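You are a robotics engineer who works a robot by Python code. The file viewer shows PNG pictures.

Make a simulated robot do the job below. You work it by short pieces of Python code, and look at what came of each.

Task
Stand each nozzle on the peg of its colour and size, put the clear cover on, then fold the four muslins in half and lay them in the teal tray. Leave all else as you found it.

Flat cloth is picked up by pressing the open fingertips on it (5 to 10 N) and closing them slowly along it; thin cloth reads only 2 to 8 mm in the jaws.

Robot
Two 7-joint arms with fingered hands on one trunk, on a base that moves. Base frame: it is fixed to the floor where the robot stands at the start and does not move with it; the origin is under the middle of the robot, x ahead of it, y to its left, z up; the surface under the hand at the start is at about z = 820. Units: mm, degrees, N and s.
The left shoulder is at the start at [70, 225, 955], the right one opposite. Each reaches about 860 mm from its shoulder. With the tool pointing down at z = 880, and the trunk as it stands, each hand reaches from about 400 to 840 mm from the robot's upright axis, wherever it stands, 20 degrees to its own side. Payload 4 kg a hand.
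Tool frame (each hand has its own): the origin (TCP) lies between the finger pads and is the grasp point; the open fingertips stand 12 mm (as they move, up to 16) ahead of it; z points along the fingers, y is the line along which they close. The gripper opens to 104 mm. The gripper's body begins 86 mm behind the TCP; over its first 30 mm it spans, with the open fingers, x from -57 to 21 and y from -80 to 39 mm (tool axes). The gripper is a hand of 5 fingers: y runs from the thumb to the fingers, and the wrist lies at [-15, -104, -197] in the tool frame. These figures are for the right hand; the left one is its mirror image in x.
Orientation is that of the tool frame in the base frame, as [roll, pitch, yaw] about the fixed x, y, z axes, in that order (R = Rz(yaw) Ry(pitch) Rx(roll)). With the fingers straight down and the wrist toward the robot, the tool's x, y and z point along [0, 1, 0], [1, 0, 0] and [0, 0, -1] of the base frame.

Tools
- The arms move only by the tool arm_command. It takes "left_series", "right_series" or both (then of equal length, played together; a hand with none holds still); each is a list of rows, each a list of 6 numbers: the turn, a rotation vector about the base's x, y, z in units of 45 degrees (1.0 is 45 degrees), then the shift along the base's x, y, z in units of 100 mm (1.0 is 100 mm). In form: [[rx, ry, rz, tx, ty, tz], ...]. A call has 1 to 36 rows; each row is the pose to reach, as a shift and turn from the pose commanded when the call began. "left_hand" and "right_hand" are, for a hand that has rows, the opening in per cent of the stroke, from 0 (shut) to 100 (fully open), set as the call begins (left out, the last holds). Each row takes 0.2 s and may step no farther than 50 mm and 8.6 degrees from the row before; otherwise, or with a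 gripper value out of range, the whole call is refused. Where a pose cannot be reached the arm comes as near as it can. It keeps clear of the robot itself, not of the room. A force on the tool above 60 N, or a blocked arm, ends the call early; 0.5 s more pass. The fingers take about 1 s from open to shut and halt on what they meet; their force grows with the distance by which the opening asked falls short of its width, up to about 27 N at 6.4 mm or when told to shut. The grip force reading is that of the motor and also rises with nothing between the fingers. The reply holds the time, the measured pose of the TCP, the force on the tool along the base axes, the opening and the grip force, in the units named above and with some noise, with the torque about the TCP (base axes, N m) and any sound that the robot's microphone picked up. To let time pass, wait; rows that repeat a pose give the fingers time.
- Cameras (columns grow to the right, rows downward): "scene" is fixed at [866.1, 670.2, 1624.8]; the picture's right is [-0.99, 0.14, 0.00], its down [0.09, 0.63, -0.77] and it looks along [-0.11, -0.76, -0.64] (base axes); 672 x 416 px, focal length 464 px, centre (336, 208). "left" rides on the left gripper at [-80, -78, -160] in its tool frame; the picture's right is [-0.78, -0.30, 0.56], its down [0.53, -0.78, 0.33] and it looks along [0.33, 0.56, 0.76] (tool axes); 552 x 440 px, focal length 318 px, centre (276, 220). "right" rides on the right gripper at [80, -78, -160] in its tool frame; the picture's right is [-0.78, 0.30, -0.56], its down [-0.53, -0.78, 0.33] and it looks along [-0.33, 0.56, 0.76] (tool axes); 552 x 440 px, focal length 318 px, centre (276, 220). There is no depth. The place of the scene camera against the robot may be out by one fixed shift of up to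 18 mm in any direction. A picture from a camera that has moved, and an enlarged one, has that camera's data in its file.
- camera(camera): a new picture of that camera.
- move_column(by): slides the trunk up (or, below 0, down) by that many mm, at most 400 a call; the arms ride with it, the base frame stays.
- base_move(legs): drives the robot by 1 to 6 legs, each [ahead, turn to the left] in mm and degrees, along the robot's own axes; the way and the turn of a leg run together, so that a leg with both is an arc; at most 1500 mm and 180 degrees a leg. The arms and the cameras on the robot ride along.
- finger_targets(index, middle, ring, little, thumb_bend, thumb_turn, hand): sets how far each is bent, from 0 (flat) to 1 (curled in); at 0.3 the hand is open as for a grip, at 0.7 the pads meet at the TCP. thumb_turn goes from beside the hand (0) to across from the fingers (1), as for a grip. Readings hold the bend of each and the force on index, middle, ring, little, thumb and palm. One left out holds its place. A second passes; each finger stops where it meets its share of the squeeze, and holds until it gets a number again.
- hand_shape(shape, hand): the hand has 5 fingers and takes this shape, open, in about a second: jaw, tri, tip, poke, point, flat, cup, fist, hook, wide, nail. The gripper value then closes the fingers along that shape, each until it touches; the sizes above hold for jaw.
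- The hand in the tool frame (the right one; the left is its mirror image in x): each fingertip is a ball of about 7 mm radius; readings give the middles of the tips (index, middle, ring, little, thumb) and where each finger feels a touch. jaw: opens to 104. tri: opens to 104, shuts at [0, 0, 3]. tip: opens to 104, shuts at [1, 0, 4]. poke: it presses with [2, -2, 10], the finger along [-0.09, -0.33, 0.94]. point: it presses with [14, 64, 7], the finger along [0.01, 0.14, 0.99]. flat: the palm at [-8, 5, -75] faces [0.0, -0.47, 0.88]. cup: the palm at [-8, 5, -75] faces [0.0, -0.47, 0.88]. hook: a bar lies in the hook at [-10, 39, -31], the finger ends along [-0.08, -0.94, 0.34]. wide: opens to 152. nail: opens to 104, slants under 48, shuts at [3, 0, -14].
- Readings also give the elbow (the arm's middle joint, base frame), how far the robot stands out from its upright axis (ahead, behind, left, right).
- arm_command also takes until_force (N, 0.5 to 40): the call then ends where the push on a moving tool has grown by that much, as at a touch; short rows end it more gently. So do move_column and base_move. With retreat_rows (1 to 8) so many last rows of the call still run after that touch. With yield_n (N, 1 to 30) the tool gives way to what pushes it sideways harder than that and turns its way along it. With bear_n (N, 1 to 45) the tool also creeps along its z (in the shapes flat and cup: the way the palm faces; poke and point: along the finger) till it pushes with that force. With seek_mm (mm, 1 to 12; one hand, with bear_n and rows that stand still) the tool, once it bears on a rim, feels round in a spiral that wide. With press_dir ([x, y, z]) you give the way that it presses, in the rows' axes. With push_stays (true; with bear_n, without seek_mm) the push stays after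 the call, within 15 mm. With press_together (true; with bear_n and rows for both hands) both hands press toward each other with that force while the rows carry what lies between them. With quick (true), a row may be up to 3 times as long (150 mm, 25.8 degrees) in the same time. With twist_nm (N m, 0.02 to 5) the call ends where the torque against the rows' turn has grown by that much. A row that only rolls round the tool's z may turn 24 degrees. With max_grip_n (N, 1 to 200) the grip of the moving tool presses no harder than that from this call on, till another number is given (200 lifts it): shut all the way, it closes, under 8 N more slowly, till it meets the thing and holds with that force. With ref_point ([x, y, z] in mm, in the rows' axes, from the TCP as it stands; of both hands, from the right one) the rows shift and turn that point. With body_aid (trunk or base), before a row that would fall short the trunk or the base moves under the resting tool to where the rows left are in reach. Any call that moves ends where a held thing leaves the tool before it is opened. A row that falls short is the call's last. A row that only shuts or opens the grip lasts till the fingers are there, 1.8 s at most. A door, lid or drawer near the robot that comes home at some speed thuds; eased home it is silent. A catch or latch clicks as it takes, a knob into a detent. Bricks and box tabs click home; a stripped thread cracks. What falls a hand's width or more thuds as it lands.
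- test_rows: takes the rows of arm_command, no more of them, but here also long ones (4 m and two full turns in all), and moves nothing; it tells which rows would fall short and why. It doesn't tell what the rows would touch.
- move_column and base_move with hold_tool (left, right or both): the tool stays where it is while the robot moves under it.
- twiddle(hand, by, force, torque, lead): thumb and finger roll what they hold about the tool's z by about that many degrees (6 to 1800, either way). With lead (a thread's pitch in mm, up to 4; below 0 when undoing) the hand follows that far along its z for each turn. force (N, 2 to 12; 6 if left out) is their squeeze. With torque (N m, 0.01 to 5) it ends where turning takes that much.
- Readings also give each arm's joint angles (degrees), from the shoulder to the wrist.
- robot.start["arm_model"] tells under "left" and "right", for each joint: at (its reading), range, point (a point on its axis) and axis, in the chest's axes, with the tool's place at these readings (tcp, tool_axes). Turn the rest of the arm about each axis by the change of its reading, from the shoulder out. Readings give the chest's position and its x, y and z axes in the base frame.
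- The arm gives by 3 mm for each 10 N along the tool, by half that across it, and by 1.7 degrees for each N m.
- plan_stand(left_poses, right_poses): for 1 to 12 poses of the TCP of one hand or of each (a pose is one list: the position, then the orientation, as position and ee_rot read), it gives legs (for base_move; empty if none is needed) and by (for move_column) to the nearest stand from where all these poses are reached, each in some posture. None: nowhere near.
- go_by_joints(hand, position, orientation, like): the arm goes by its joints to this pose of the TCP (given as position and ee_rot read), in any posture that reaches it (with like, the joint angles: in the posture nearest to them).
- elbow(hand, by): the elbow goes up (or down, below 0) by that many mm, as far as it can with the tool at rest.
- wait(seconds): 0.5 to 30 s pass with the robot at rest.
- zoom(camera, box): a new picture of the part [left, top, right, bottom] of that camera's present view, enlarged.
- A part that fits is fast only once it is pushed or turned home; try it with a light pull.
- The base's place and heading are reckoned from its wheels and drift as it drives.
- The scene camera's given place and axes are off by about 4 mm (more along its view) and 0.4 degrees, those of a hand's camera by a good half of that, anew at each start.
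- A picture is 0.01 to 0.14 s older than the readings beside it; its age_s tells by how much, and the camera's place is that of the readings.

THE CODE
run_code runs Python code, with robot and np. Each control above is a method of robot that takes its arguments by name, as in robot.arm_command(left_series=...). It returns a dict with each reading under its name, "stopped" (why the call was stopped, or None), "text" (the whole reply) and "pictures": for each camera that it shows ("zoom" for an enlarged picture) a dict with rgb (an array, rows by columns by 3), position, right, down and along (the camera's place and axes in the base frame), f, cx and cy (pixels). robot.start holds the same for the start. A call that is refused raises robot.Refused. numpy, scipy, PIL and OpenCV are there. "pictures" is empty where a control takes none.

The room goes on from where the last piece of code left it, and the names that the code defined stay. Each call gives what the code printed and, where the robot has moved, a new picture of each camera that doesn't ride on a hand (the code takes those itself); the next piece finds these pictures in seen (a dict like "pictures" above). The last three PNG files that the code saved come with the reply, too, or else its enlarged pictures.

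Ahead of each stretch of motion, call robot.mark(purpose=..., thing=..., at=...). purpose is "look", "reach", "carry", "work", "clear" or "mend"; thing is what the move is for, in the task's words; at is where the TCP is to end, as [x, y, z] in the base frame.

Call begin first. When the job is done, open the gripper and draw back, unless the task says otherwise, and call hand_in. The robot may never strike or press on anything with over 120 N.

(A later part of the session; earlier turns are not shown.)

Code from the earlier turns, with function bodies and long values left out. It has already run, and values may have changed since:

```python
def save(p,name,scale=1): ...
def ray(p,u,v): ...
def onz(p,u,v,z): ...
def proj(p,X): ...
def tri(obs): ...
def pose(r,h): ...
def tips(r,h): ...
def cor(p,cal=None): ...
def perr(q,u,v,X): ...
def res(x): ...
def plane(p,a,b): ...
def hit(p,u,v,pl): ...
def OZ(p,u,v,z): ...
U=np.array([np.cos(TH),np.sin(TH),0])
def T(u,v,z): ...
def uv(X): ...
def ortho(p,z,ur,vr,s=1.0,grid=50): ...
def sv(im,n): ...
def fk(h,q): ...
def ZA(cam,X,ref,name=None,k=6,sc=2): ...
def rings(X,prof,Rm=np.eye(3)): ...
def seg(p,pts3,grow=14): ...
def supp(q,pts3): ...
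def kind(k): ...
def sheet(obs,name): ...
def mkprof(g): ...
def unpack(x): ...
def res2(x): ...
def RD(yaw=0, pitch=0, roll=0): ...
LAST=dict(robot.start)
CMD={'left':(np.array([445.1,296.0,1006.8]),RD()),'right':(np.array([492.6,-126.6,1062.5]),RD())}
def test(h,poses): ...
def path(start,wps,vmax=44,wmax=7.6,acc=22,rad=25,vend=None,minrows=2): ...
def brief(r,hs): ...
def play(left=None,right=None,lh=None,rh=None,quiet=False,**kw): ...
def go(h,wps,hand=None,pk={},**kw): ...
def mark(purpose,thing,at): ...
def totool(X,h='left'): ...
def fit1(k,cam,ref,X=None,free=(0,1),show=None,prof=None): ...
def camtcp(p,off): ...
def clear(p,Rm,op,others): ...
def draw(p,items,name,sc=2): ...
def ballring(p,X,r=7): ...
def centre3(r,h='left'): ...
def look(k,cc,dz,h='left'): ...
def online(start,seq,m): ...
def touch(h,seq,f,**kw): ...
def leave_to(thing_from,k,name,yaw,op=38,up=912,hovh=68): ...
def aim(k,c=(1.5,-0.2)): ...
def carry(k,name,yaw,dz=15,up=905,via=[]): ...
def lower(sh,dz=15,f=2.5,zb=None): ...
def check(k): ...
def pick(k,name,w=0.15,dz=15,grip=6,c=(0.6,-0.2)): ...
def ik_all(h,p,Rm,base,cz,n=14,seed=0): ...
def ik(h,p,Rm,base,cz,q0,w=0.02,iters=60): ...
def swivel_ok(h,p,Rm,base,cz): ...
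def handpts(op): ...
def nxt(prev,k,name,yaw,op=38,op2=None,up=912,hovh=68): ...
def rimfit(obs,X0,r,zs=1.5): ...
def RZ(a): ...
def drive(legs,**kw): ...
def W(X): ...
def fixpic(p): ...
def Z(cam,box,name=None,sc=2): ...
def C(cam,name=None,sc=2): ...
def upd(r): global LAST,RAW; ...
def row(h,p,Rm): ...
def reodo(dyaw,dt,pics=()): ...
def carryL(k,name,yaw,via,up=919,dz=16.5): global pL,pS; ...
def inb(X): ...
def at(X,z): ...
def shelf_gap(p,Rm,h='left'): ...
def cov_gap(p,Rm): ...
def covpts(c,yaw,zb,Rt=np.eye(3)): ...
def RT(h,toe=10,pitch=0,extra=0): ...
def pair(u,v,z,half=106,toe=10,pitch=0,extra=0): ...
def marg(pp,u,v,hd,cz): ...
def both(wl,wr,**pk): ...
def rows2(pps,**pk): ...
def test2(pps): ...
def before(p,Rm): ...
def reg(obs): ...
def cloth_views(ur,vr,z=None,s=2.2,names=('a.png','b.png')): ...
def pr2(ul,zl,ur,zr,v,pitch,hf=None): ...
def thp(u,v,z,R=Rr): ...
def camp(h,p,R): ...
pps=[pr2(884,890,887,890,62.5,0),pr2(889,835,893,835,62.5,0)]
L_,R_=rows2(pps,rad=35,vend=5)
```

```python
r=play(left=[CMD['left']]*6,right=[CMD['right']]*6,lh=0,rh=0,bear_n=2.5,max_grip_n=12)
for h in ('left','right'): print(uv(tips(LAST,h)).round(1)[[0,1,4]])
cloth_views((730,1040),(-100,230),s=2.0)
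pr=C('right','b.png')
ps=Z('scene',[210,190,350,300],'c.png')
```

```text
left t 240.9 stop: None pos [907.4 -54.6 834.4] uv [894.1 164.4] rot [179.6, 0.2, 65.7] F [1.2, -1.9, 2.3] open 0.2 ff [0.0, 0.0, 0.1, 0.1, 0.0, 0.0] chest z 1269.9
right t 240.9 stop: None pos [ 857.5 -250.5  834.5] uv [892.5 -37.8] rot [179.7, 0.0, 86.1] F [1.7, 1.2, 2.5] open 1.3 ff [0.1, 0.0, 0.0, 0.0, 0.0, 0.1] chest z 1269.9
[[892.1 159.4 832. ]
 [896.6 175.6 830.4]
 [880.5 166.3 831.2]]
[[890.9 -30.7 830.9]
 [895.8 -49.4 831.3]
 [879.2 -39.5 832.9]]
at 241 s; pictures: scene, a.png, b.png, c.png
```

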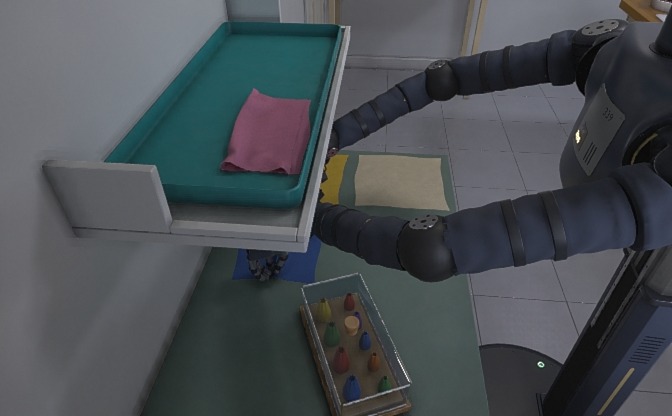

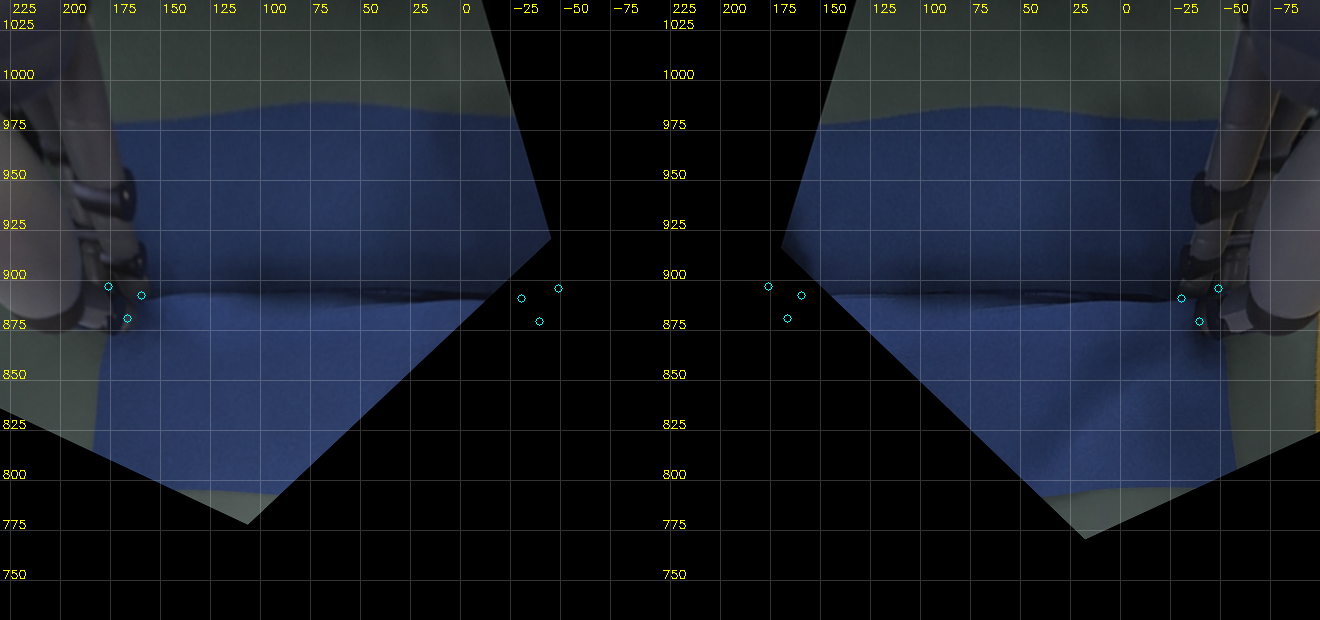

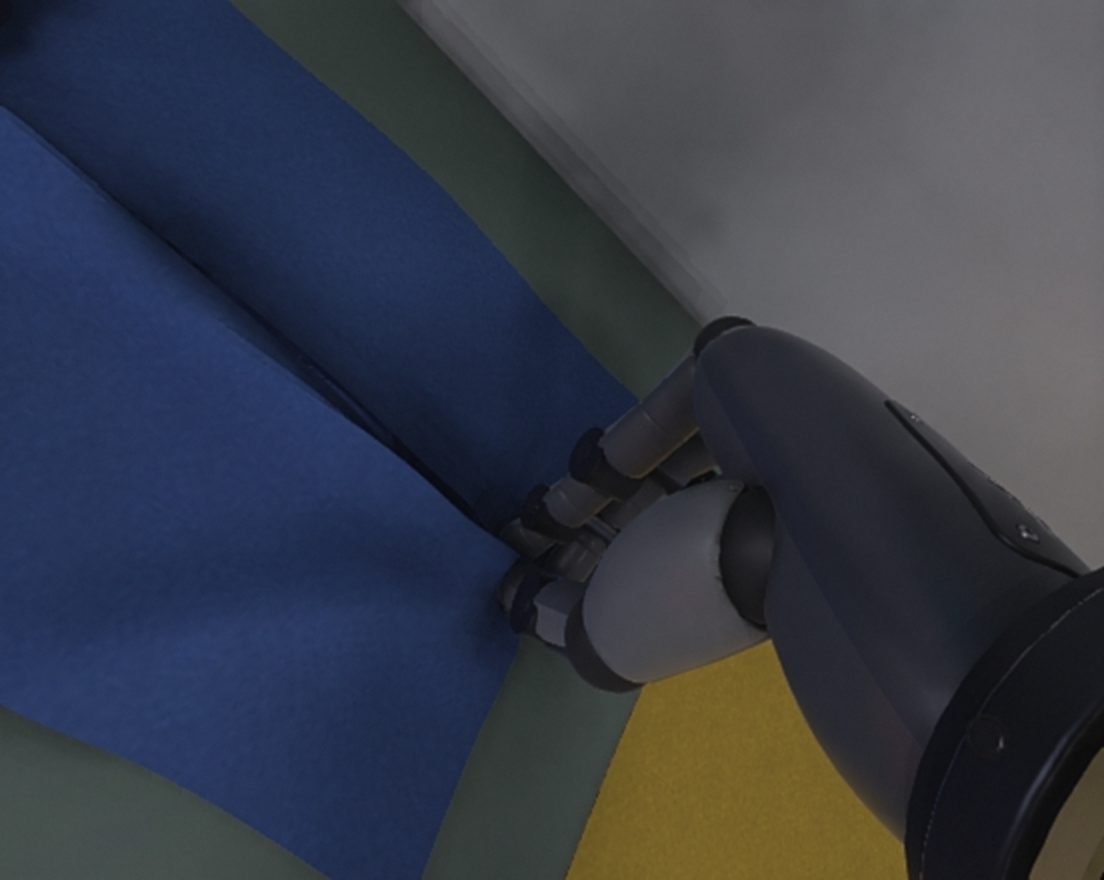

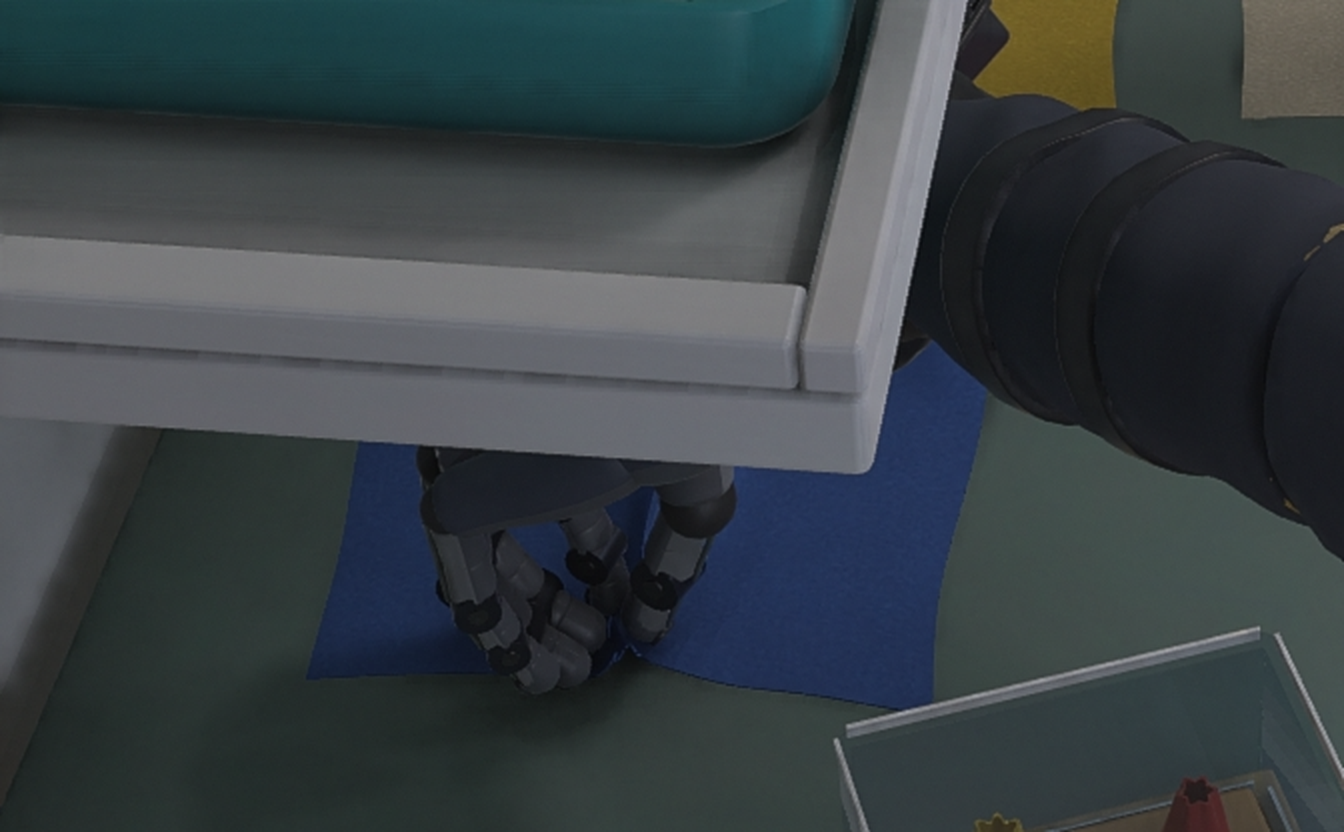

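```python
mark('work','blue muslin',T(880,164,950))
pps=[pr2(892,865,892,865,63,2),pr2(884,945,884,945,62,18)]
L_,R_=rows2(pps,vmax=25,acc=8,vend=14)
print(min(shelf_gap(*p,'left') for p in L_))
r=play(left=L_,right=R_,max_grip_n=16)
pl=C('left','a.png');pr=C('right','b.png')
ps=Z('scene',[210,190,350,300],'c.png')
```

```text
37.99228251188585
left t 243.4 stop: None pos [897.1 -54.3 943.9] uv [884.  162.2] rot [162.2, -3.1, 66.7] F [-0.1, -1.2, -0.7] open 0.2 ff [0.1, 0.0, 0.1, 0.0, 0.0, 0.0] chest z 1269.9
right t 243.4 stop: None pos [ 848.9 -250.1  943. ] uv [884.1 -39.5] rot [162.3, 3.2, 85.5] F [-0.1, 0.6, -0.8] open 0.7 ff [0.0, 0.1, 0.1, 0.0, 0.2, 0.0] chest z 1269.9
at 244 s; pictures: scene, a.png, b.png, c.png
```

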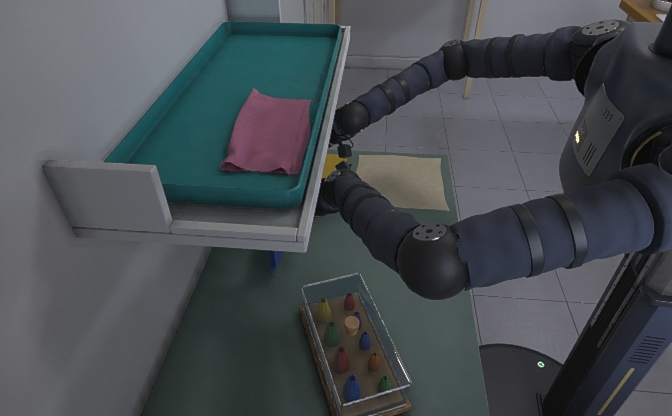

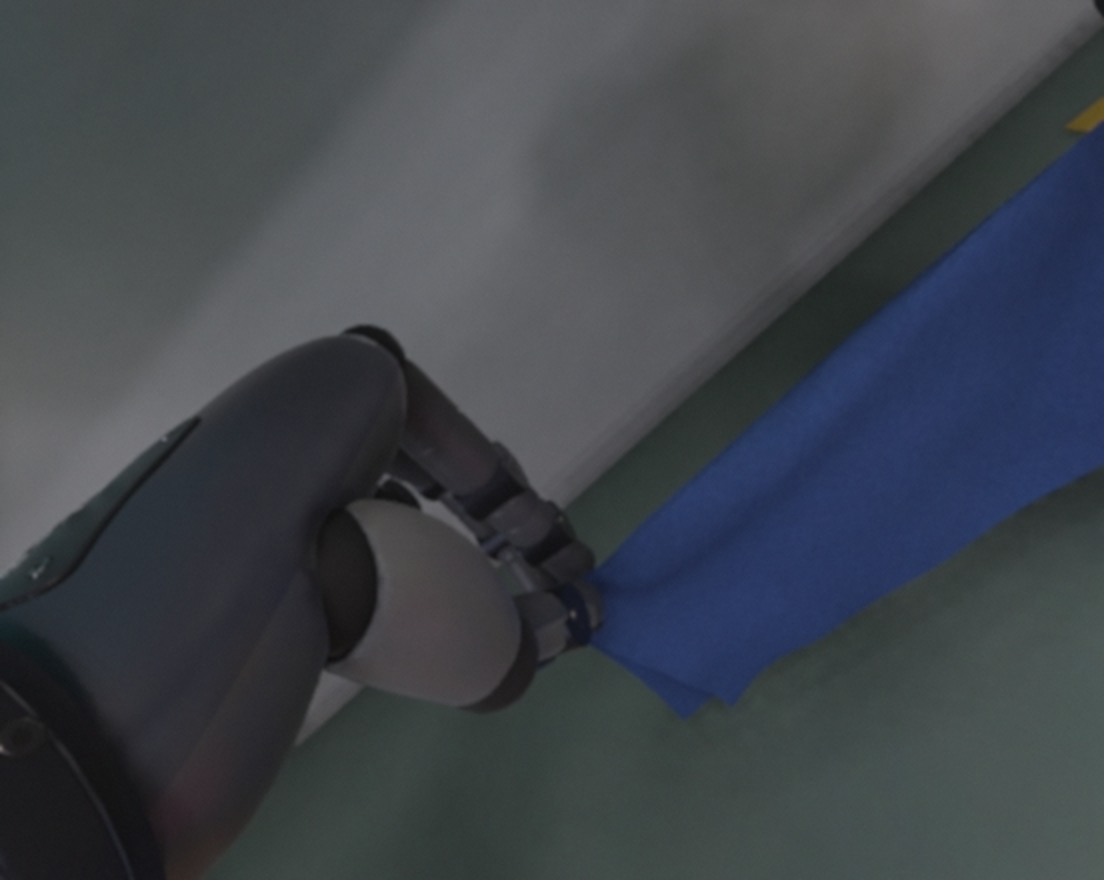

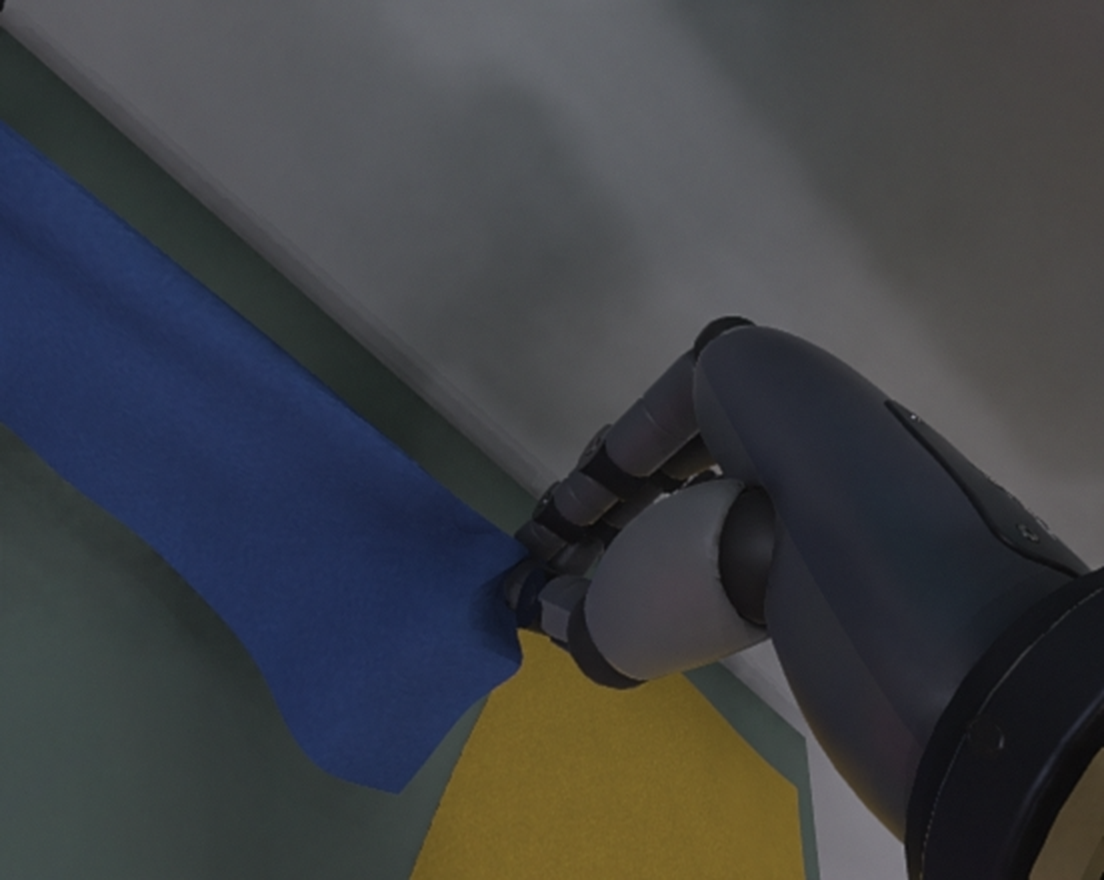

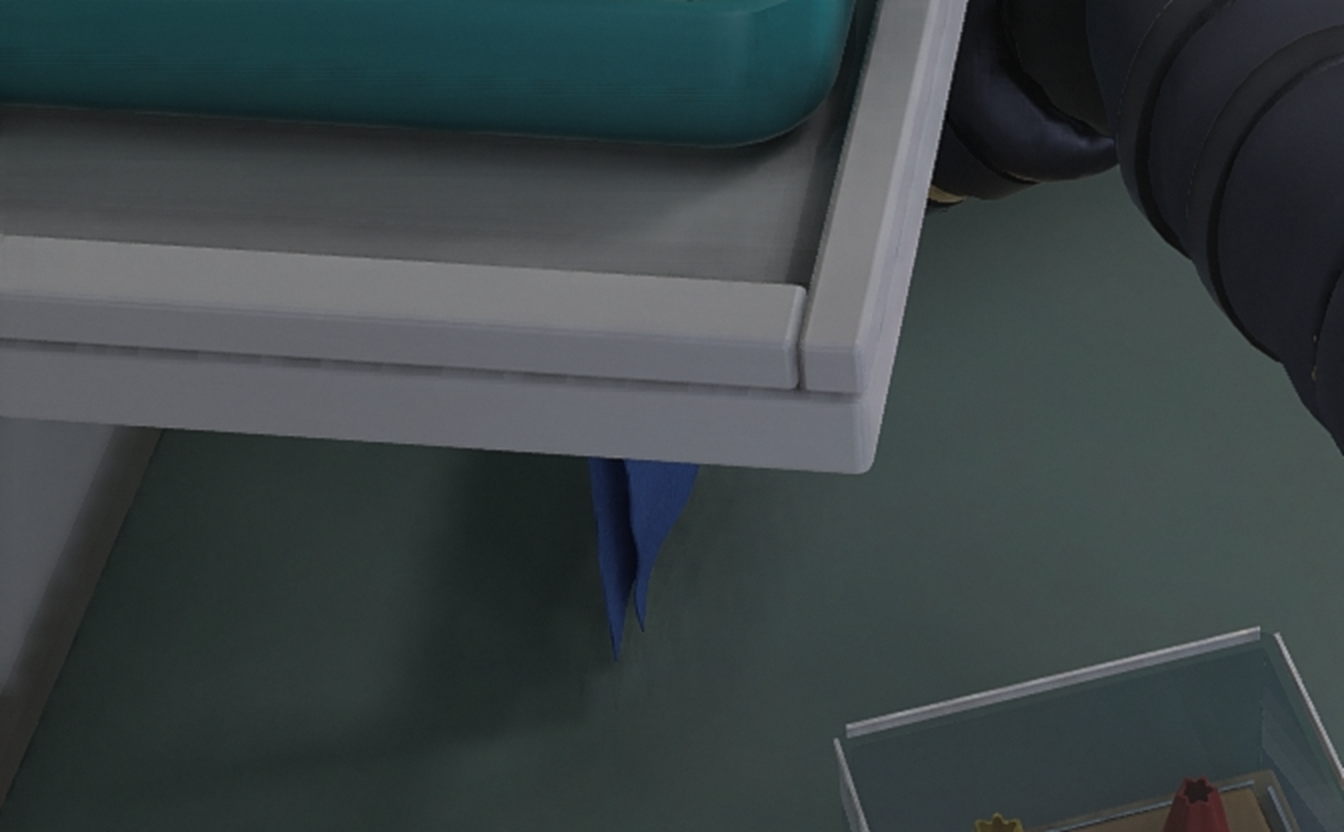

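```python
def tr(*obs):
    X,res=tri([(cor(p),u/2,v/2) for p,u,v in obs]);return uv(X).round(1),res
print('L near',tr((pl,735,707),(ps,643,632)),'L far',tr((pl,685,717),(ps,617,662)))
for px in [(402,793),(330,773),(520,662),(245,645),(150,545),(10,425)]:
    print(px,[uv(hit(pr,px[0]/2,px[1]/2,(U,u))).round() for u in (850,865,880)])
for px in [(1100,468),(1000,522),(870,605),(770,665)]:
    print(px,[uv(hit(pl,px[0]/2,px[1]/2,(U,u))).round() for u in (850,865,880)])
print(ps['rgb'].shape)
```

```text
L near (array([879.3, 169.6, 830.9]), [0.9, 0.9]) L far (array([883.4, 187.8, 837.8]), [0.3, 0.3])
(402, 793) [array([850., -72., 845.]), array([865., -86., 812.]), array([ 880., -100.,  780.])]
(330, 773) [array([850., -50., 827.]), array([865., -61., 791.]), array([880., -73., 756.])]
(520, 662) [array([850., -46., 940.]), array([865., -57., 922.]), array([880., -67., 903.])]
(245, 645) [array([850.,   6., 865.]), array([865.,   3., 836.]), array([880.,   0., 806.])]
(150, 545) [array([850.,  46., 880.]), array([865.,  48., 853.]), array([880.,  51., 825.])]
(10, 425) [array([850.,  91., 887.]), array([865., 100., 861.]), array([880., 109., 835.])]
(1100, 468) [array([850.,  33., 872.]), array([865.,  24., 843.]), array([880.,  15., 814.])]
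(1000, 522) [array([850.,  62., 879.]), array([865.,  57., 852.]), array([880.,  52., 824.])]
(870, 605) [array([850., 102., 884.]), array([865., 104., 857.]), array([880., 105., 830.])]
(770, 665) [array([850., 135., 890.]), array([865., 141., 863.]), array([880., 147., 837.])]
(416, 672, 3)
at 244 s; pictures: none, as the robot has not moved
```

```python
vB=195
pps=[pr2(775,985,775,985,60,18),pr2(672,1100,672,1100,75,14),pr2(672,1385,672,1385,170,14),pr2(900,1378,900,1378,vB,30),pr2(1033,1340,1033,1340,vB,40)]
L_,R_=rows2(pps,rad=60,vmax=40,acc=16,vend=5)
print(len(L_),min(shelf_gap(*p,'left') for p in L_),min(shelf_gap(*p,'right') for p in R_))
for p in L_: print(uv(p[0]).round(),round(shelf_gap(*p,'left')),end='; ')
print()
pp2=[pr2(1033,1314,1033,1314,vB,40),pr2(1012,1294,1012,1294,vB,38),pr2(980,1258,980,1258,vB,33),pr2(950,1226,950,1226,vB,22)]
test2(pps+pp2)
```

```text
27 35.508346109952186 35.5083461099523
[874. 163. 949.] 39; [849. 162. 958.] 45; [813. 162. 972.] 59; [780. 163. 990.] 58; [ 750.  165. 1014.] 51; [ 724.  168. 1042.] 49; [ 699.  173. 1071.] 45; [ 682.  179. 1103.] 38; [ 673.  189. 1137.] 36; [ 672.  200. 1173.] 37; [ 672.  213. 1210.] 38; [ 672.  225. 1247.] 57; [ 672.  237. 1284.] 86; [ 672.  250. 1321.] 120; [ 676.  261. 1354.] 150; [ 693.  270. 1375.] 167; [ 722.  276. 1383.] 175; [ 760.  281. 1382.] 176; [ 798.  285. 1381.] 176; [ 837.  289. 1380.] 176; [ 876.  293. 1377.] 175; [ 914.  295. 1372.] 171; [ 951.  296. 1363.] 159; [ 988.  296. 1353.] 145; [1013.  296. 1346.] 134; [1028.  296. 1341.] 128; [1033.  296. 1340.] 127; 
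every row is in reach
at 244 s; pictures: scene
```

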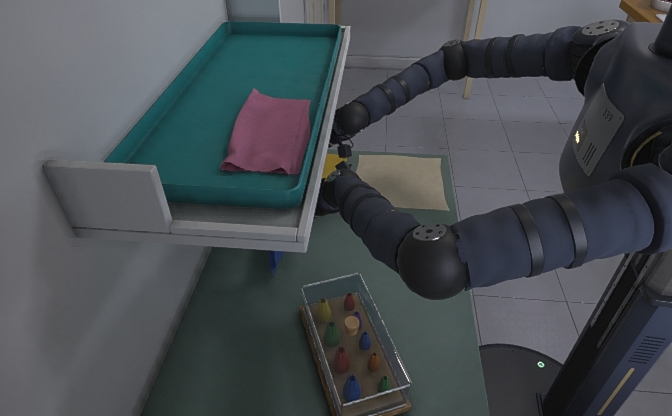

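```python
mark('carry','blue muslin',T(950,vB+101,1226))
pps=[pr2(775,988,775,988,52,18),pr2(672,1100,672,1100,70,14),pr2(672,1385,672,1385,170,14),pr2(900,1378,900,1378,vB,30),pr2(1029,1336,1029,1336,vB,40)]
L_,R_=rows2(pps,rad=60,vmax=40,acc=16,vend=5)
r=play(left=L_,right=R_)
pl=C('left','a.png');pr=C('right','b.png')
ps=Z('scene',[130,30,330,190],'c.png')
```

```text
!! off by left [-2.3  1.6 -1. ]
left t 249.9 stop: None pos [1067.6   42.5 1335. ] uv [1026.3  297. ] rot [140.7, -6.4, 68.7] F [0.0, -0.4, -0.5] open 0.2 ff [0.0, 0.0, 0.0, 0.1, 0.0, 0.0] chest z 1270.3
right t 249.9 stop: None pos [1021.  -155.8 1333.4] uv [1028.6   93.3] rot [140.1, 6.3, 83.8] F [0.7, 0.8, 0.0] open 0.7 ff [0.1, 0.0, 0.0, 0.0, 0.0, 0.0] chest z 1270.3
at 251 s; pictures: scene, a.png, b.png, c.png
```

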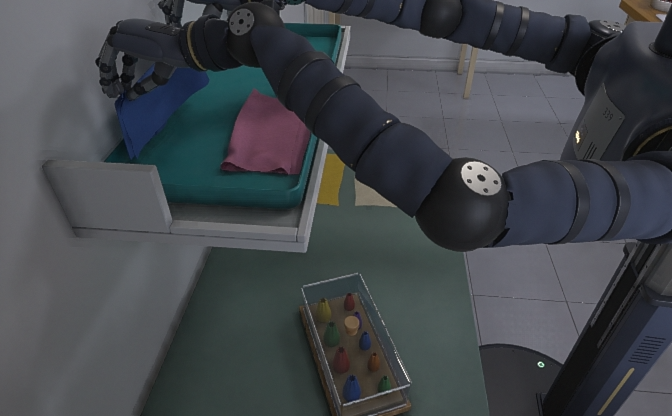

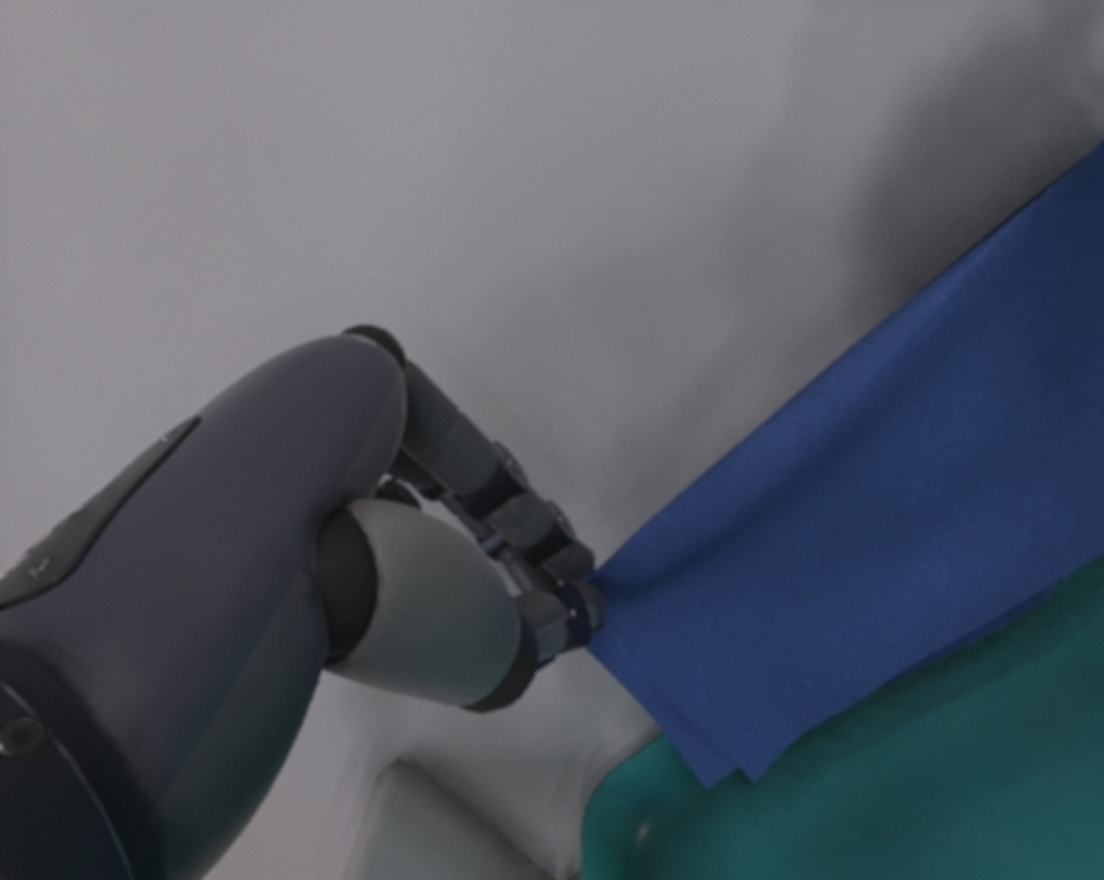

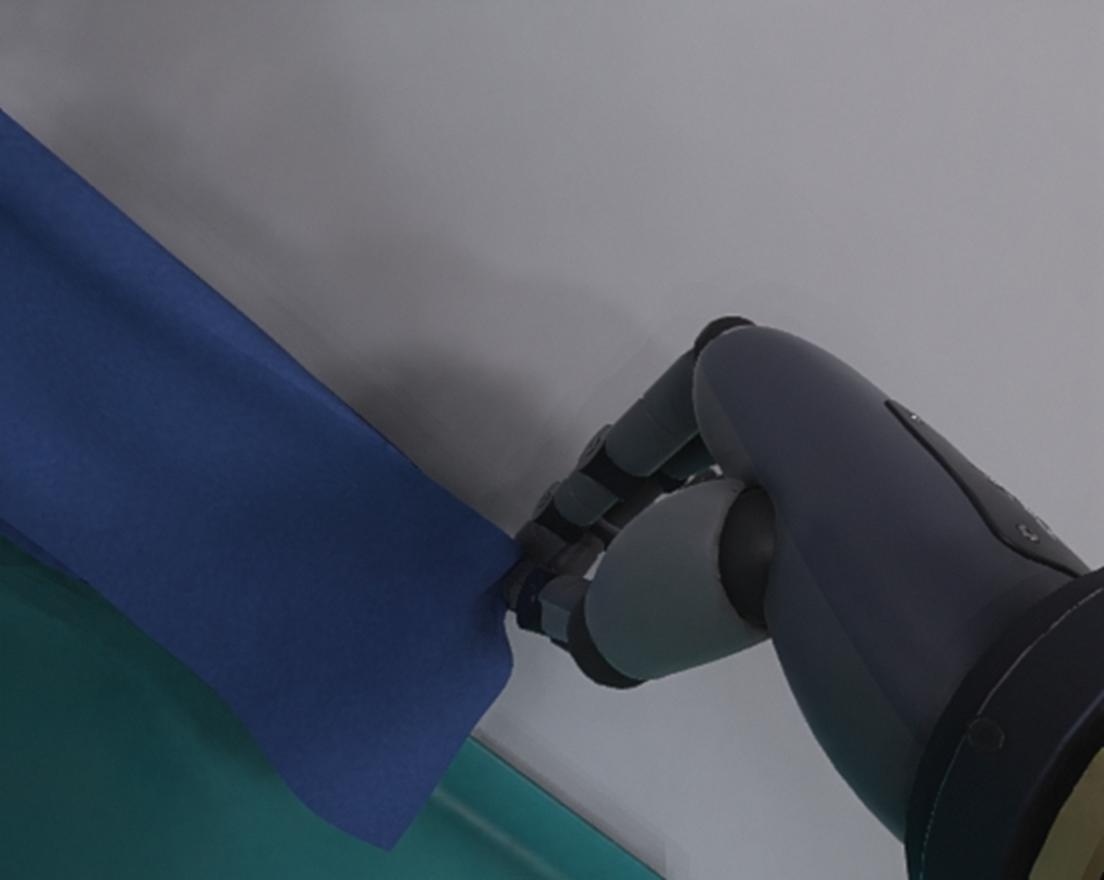

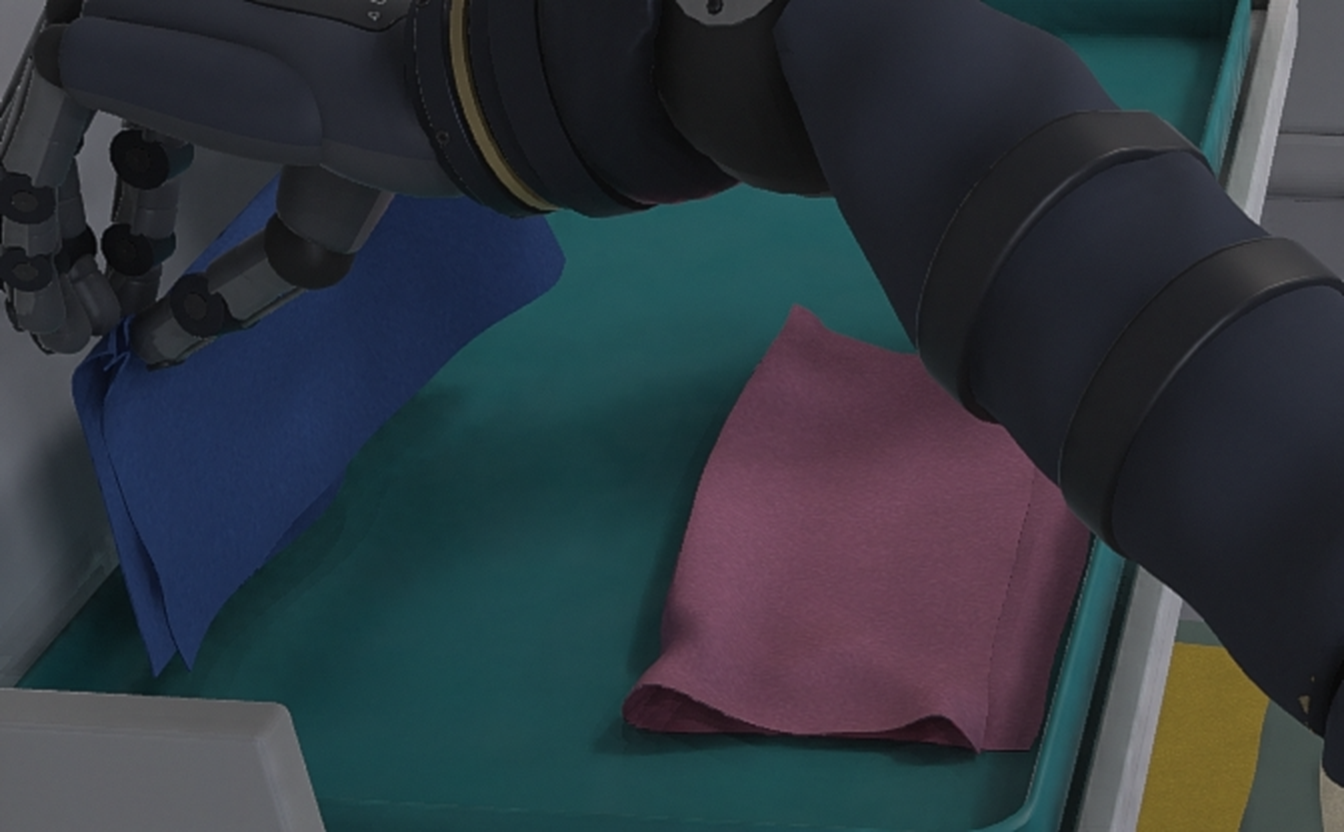

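```python
print('L near',tr((pl,755,780),(ps,190,670)),'L far',tr((pl,707,787),(ps,157,675)))
print('flute',tr((pr,310,805),(ps,560,275)),tr((pr,235,705),(ps,470,340)))
print('mid',tr((pl,1050,595),(ps,335,495)),tr((pl,1062,582),(pr,88,583)))
for px in [(390,850),(310,805),(512,665)]:
    print(px,[uv(hit(pr,px[0]/2,px[1]/2,(U,u))).round() for u in (1000,1015,1030)])
```

```text
L near (array([1032. ,  308.9, 1225.5]), [0.6, 0.6]) L far (array([1033. ,  323.5, 1233.4]), [0.6, 0.6])
flute (array([ 979.9,  104.6, 1256.4]), [0.7, 0.7]) (array([1004.9,  132. , 1244.2]), [0.5, 0.5])
mid (array([1033.1,  197.5, 1219.9]), [0.6, 0.6]) (array([1047. ,  189.7, 1209.4]), [0.8, 0.8])
(390, 850) [array([1000.,   68., 1238.]), array([1015.,   59., 1222.]), array([1030.,   49., 1206.])]
(310, 805) [array([1000.,   96., 1236.]), array([1015.,   90., 1220.]), array([1030.,   83., 1203.])]
(512, 665) [array([1000.,   86., 1311.]), array([1015.,   79., 1303.]), array([1030.,   72., 1294.])]
at 251 s; pictures: none, as the robot has not moved
```

```python
mark('carry','blue muslin',T(1027,vB+101,1232))
def P(u,z,p,v=None): return pr2(u,z,u,z,vB if v is None else v,p)
pps=[P(960,1364,28),P(862,1362,14),P(862,1349,14)]
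L1,R1=rows2(pps,rad=30,vmax=34,acc=14,vend=6)
r=play(left=L1,right=R1)
pps=[P(890,1332,14),P(920,1312,16),P(955,1292,20)]
L1,R1=rows2(pps,rad=20,vmax=18,acc=9,vend=10)
r=play(left=L1,right=R1)
pl=C('left','a.png');pr=C('right','b.png')
ps=Z('scene',[130,30,330,190],'c.png')
```

```text
left t 253.5 stop: None pos [ 906.4   81.8 1347.6] uv [860.4 296.5] rot [166.1, -2.6, 66.8] F [-0.3, -1.0, -1.1] open 0.2 ff [0.0, 0.1, 0.0, 0.0, 0.0, 0.1] chest z 1270.4
right t 253.5 stop: None pos [ 858.4 -115.7 1346.8] uv [861.1  93.3] rot [166.4, 2.5, 85.9] F [1.2, 0.8, 0.3] open 0.7 ff [0.0, 0.0, 0.0, 0.0, 0.0, 0.1] chest z 1270.4
left t 256.2 stop: None pos [ 997.5   58.6 1290.5] uv [954.4 295.8] rot [160.3, -3.6, 67.0] F [0.1, -2.0, -0.6] open 0.2 ff [0.1, 0.0, 0.0, 0.2, 0.0, 0.1] chest z 1267.8
right t 256.2 stop: None pos [ 950.3 -138.8 1291.1] uv [955.9  92.9] rot [160.5, 3.2, 85.6] F [0.4, 1.1, 0.3] open 0.7 ff [0.1, 0.1, 0.0, 0.1, 0.0, 0.0] chest z 1267.8
at 256 s; pictures: scene, a.png, b.png, c.png
```

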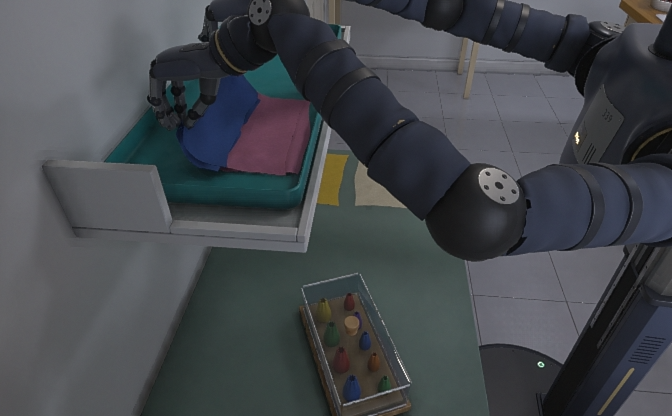

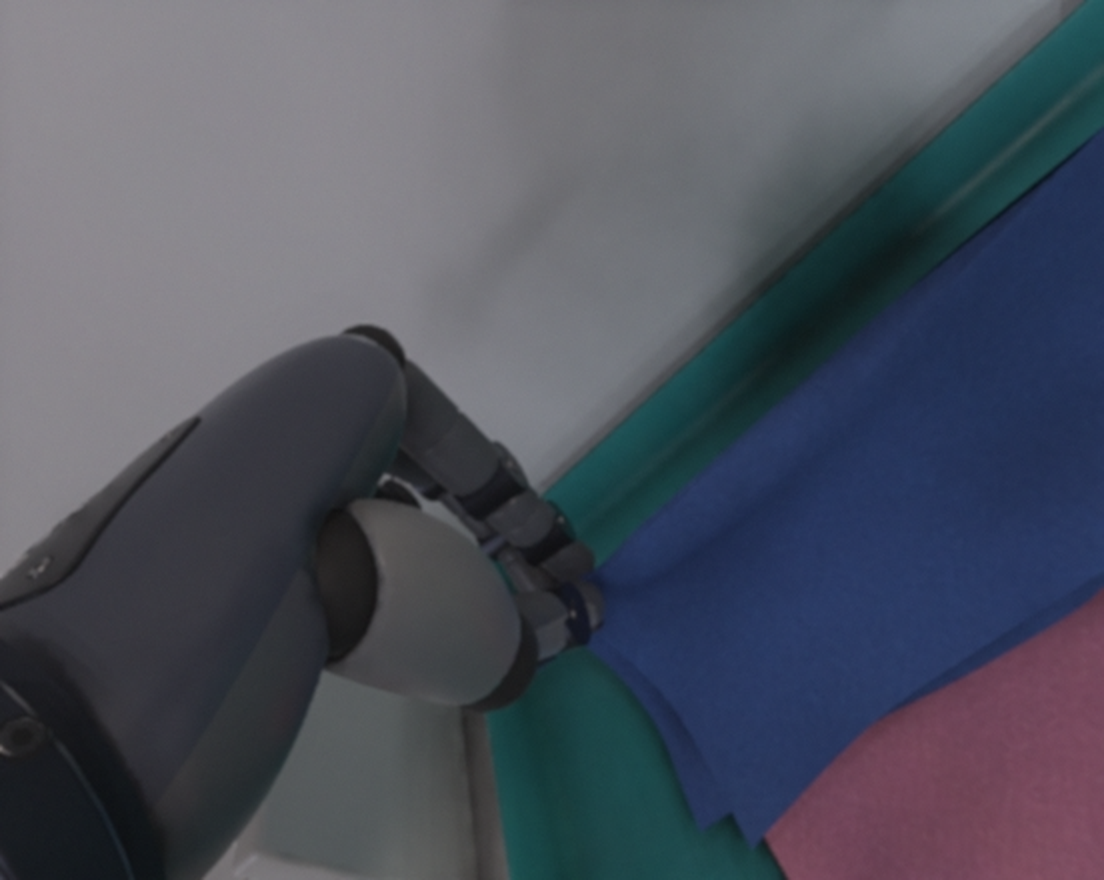

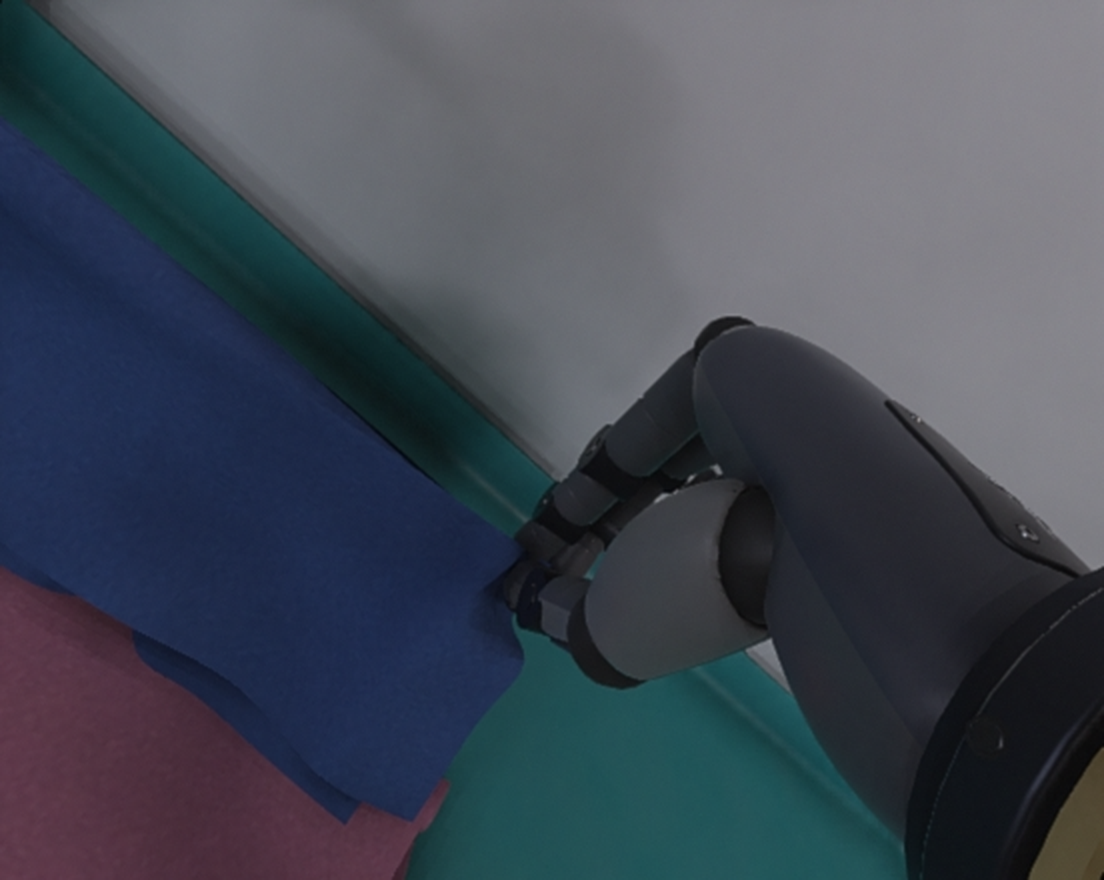

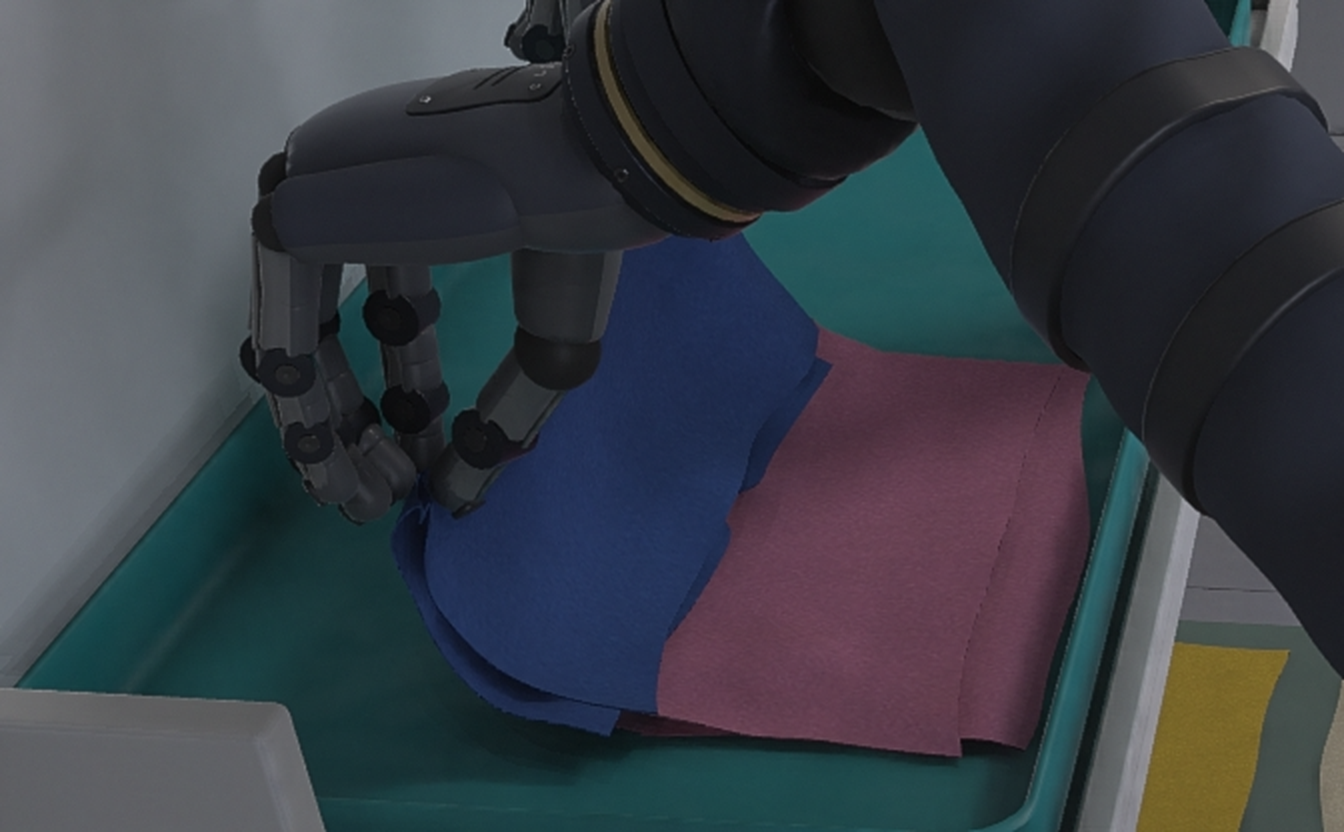

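```python
pps=[P(992,1266,28),P(1027,1233,35)]
L1,R1=rows2(pps,rad=20,vmax=18,acc=9,vend=5)
r=play(left=L1,right=R1)
cloth_views((770,1070),(30,350),z=1210,s=2.1)
pr=C('right','b.png')
ps=Z('scene',[130,30,330,190],'c.png')
```

```text
left t 258.3 stop: None pos [1068.7   42.5 1231.3] uv [1027.4  297.3] rot [145.7, -6.1, 68.2] F [-0.6, -2.1, 0.0] open 0.2 ff [0.0, 0.0, 0.0, 0.0, 0.0, 0.0] chest z 1269.8
right t 258.3 stop: None pos [1019.4 -156.7 1231.2] uv [1027.3   92.1] rot [145.5, 5.6, 84.3] F [0.3, 2.0, 0.3] open 0.6 ff [0.0, 0.0, 0.1, 0.0, 0.0, 0.0] chest z 1269.8
at 258 s; pictures: scene, a.png, b.png, c.png
```

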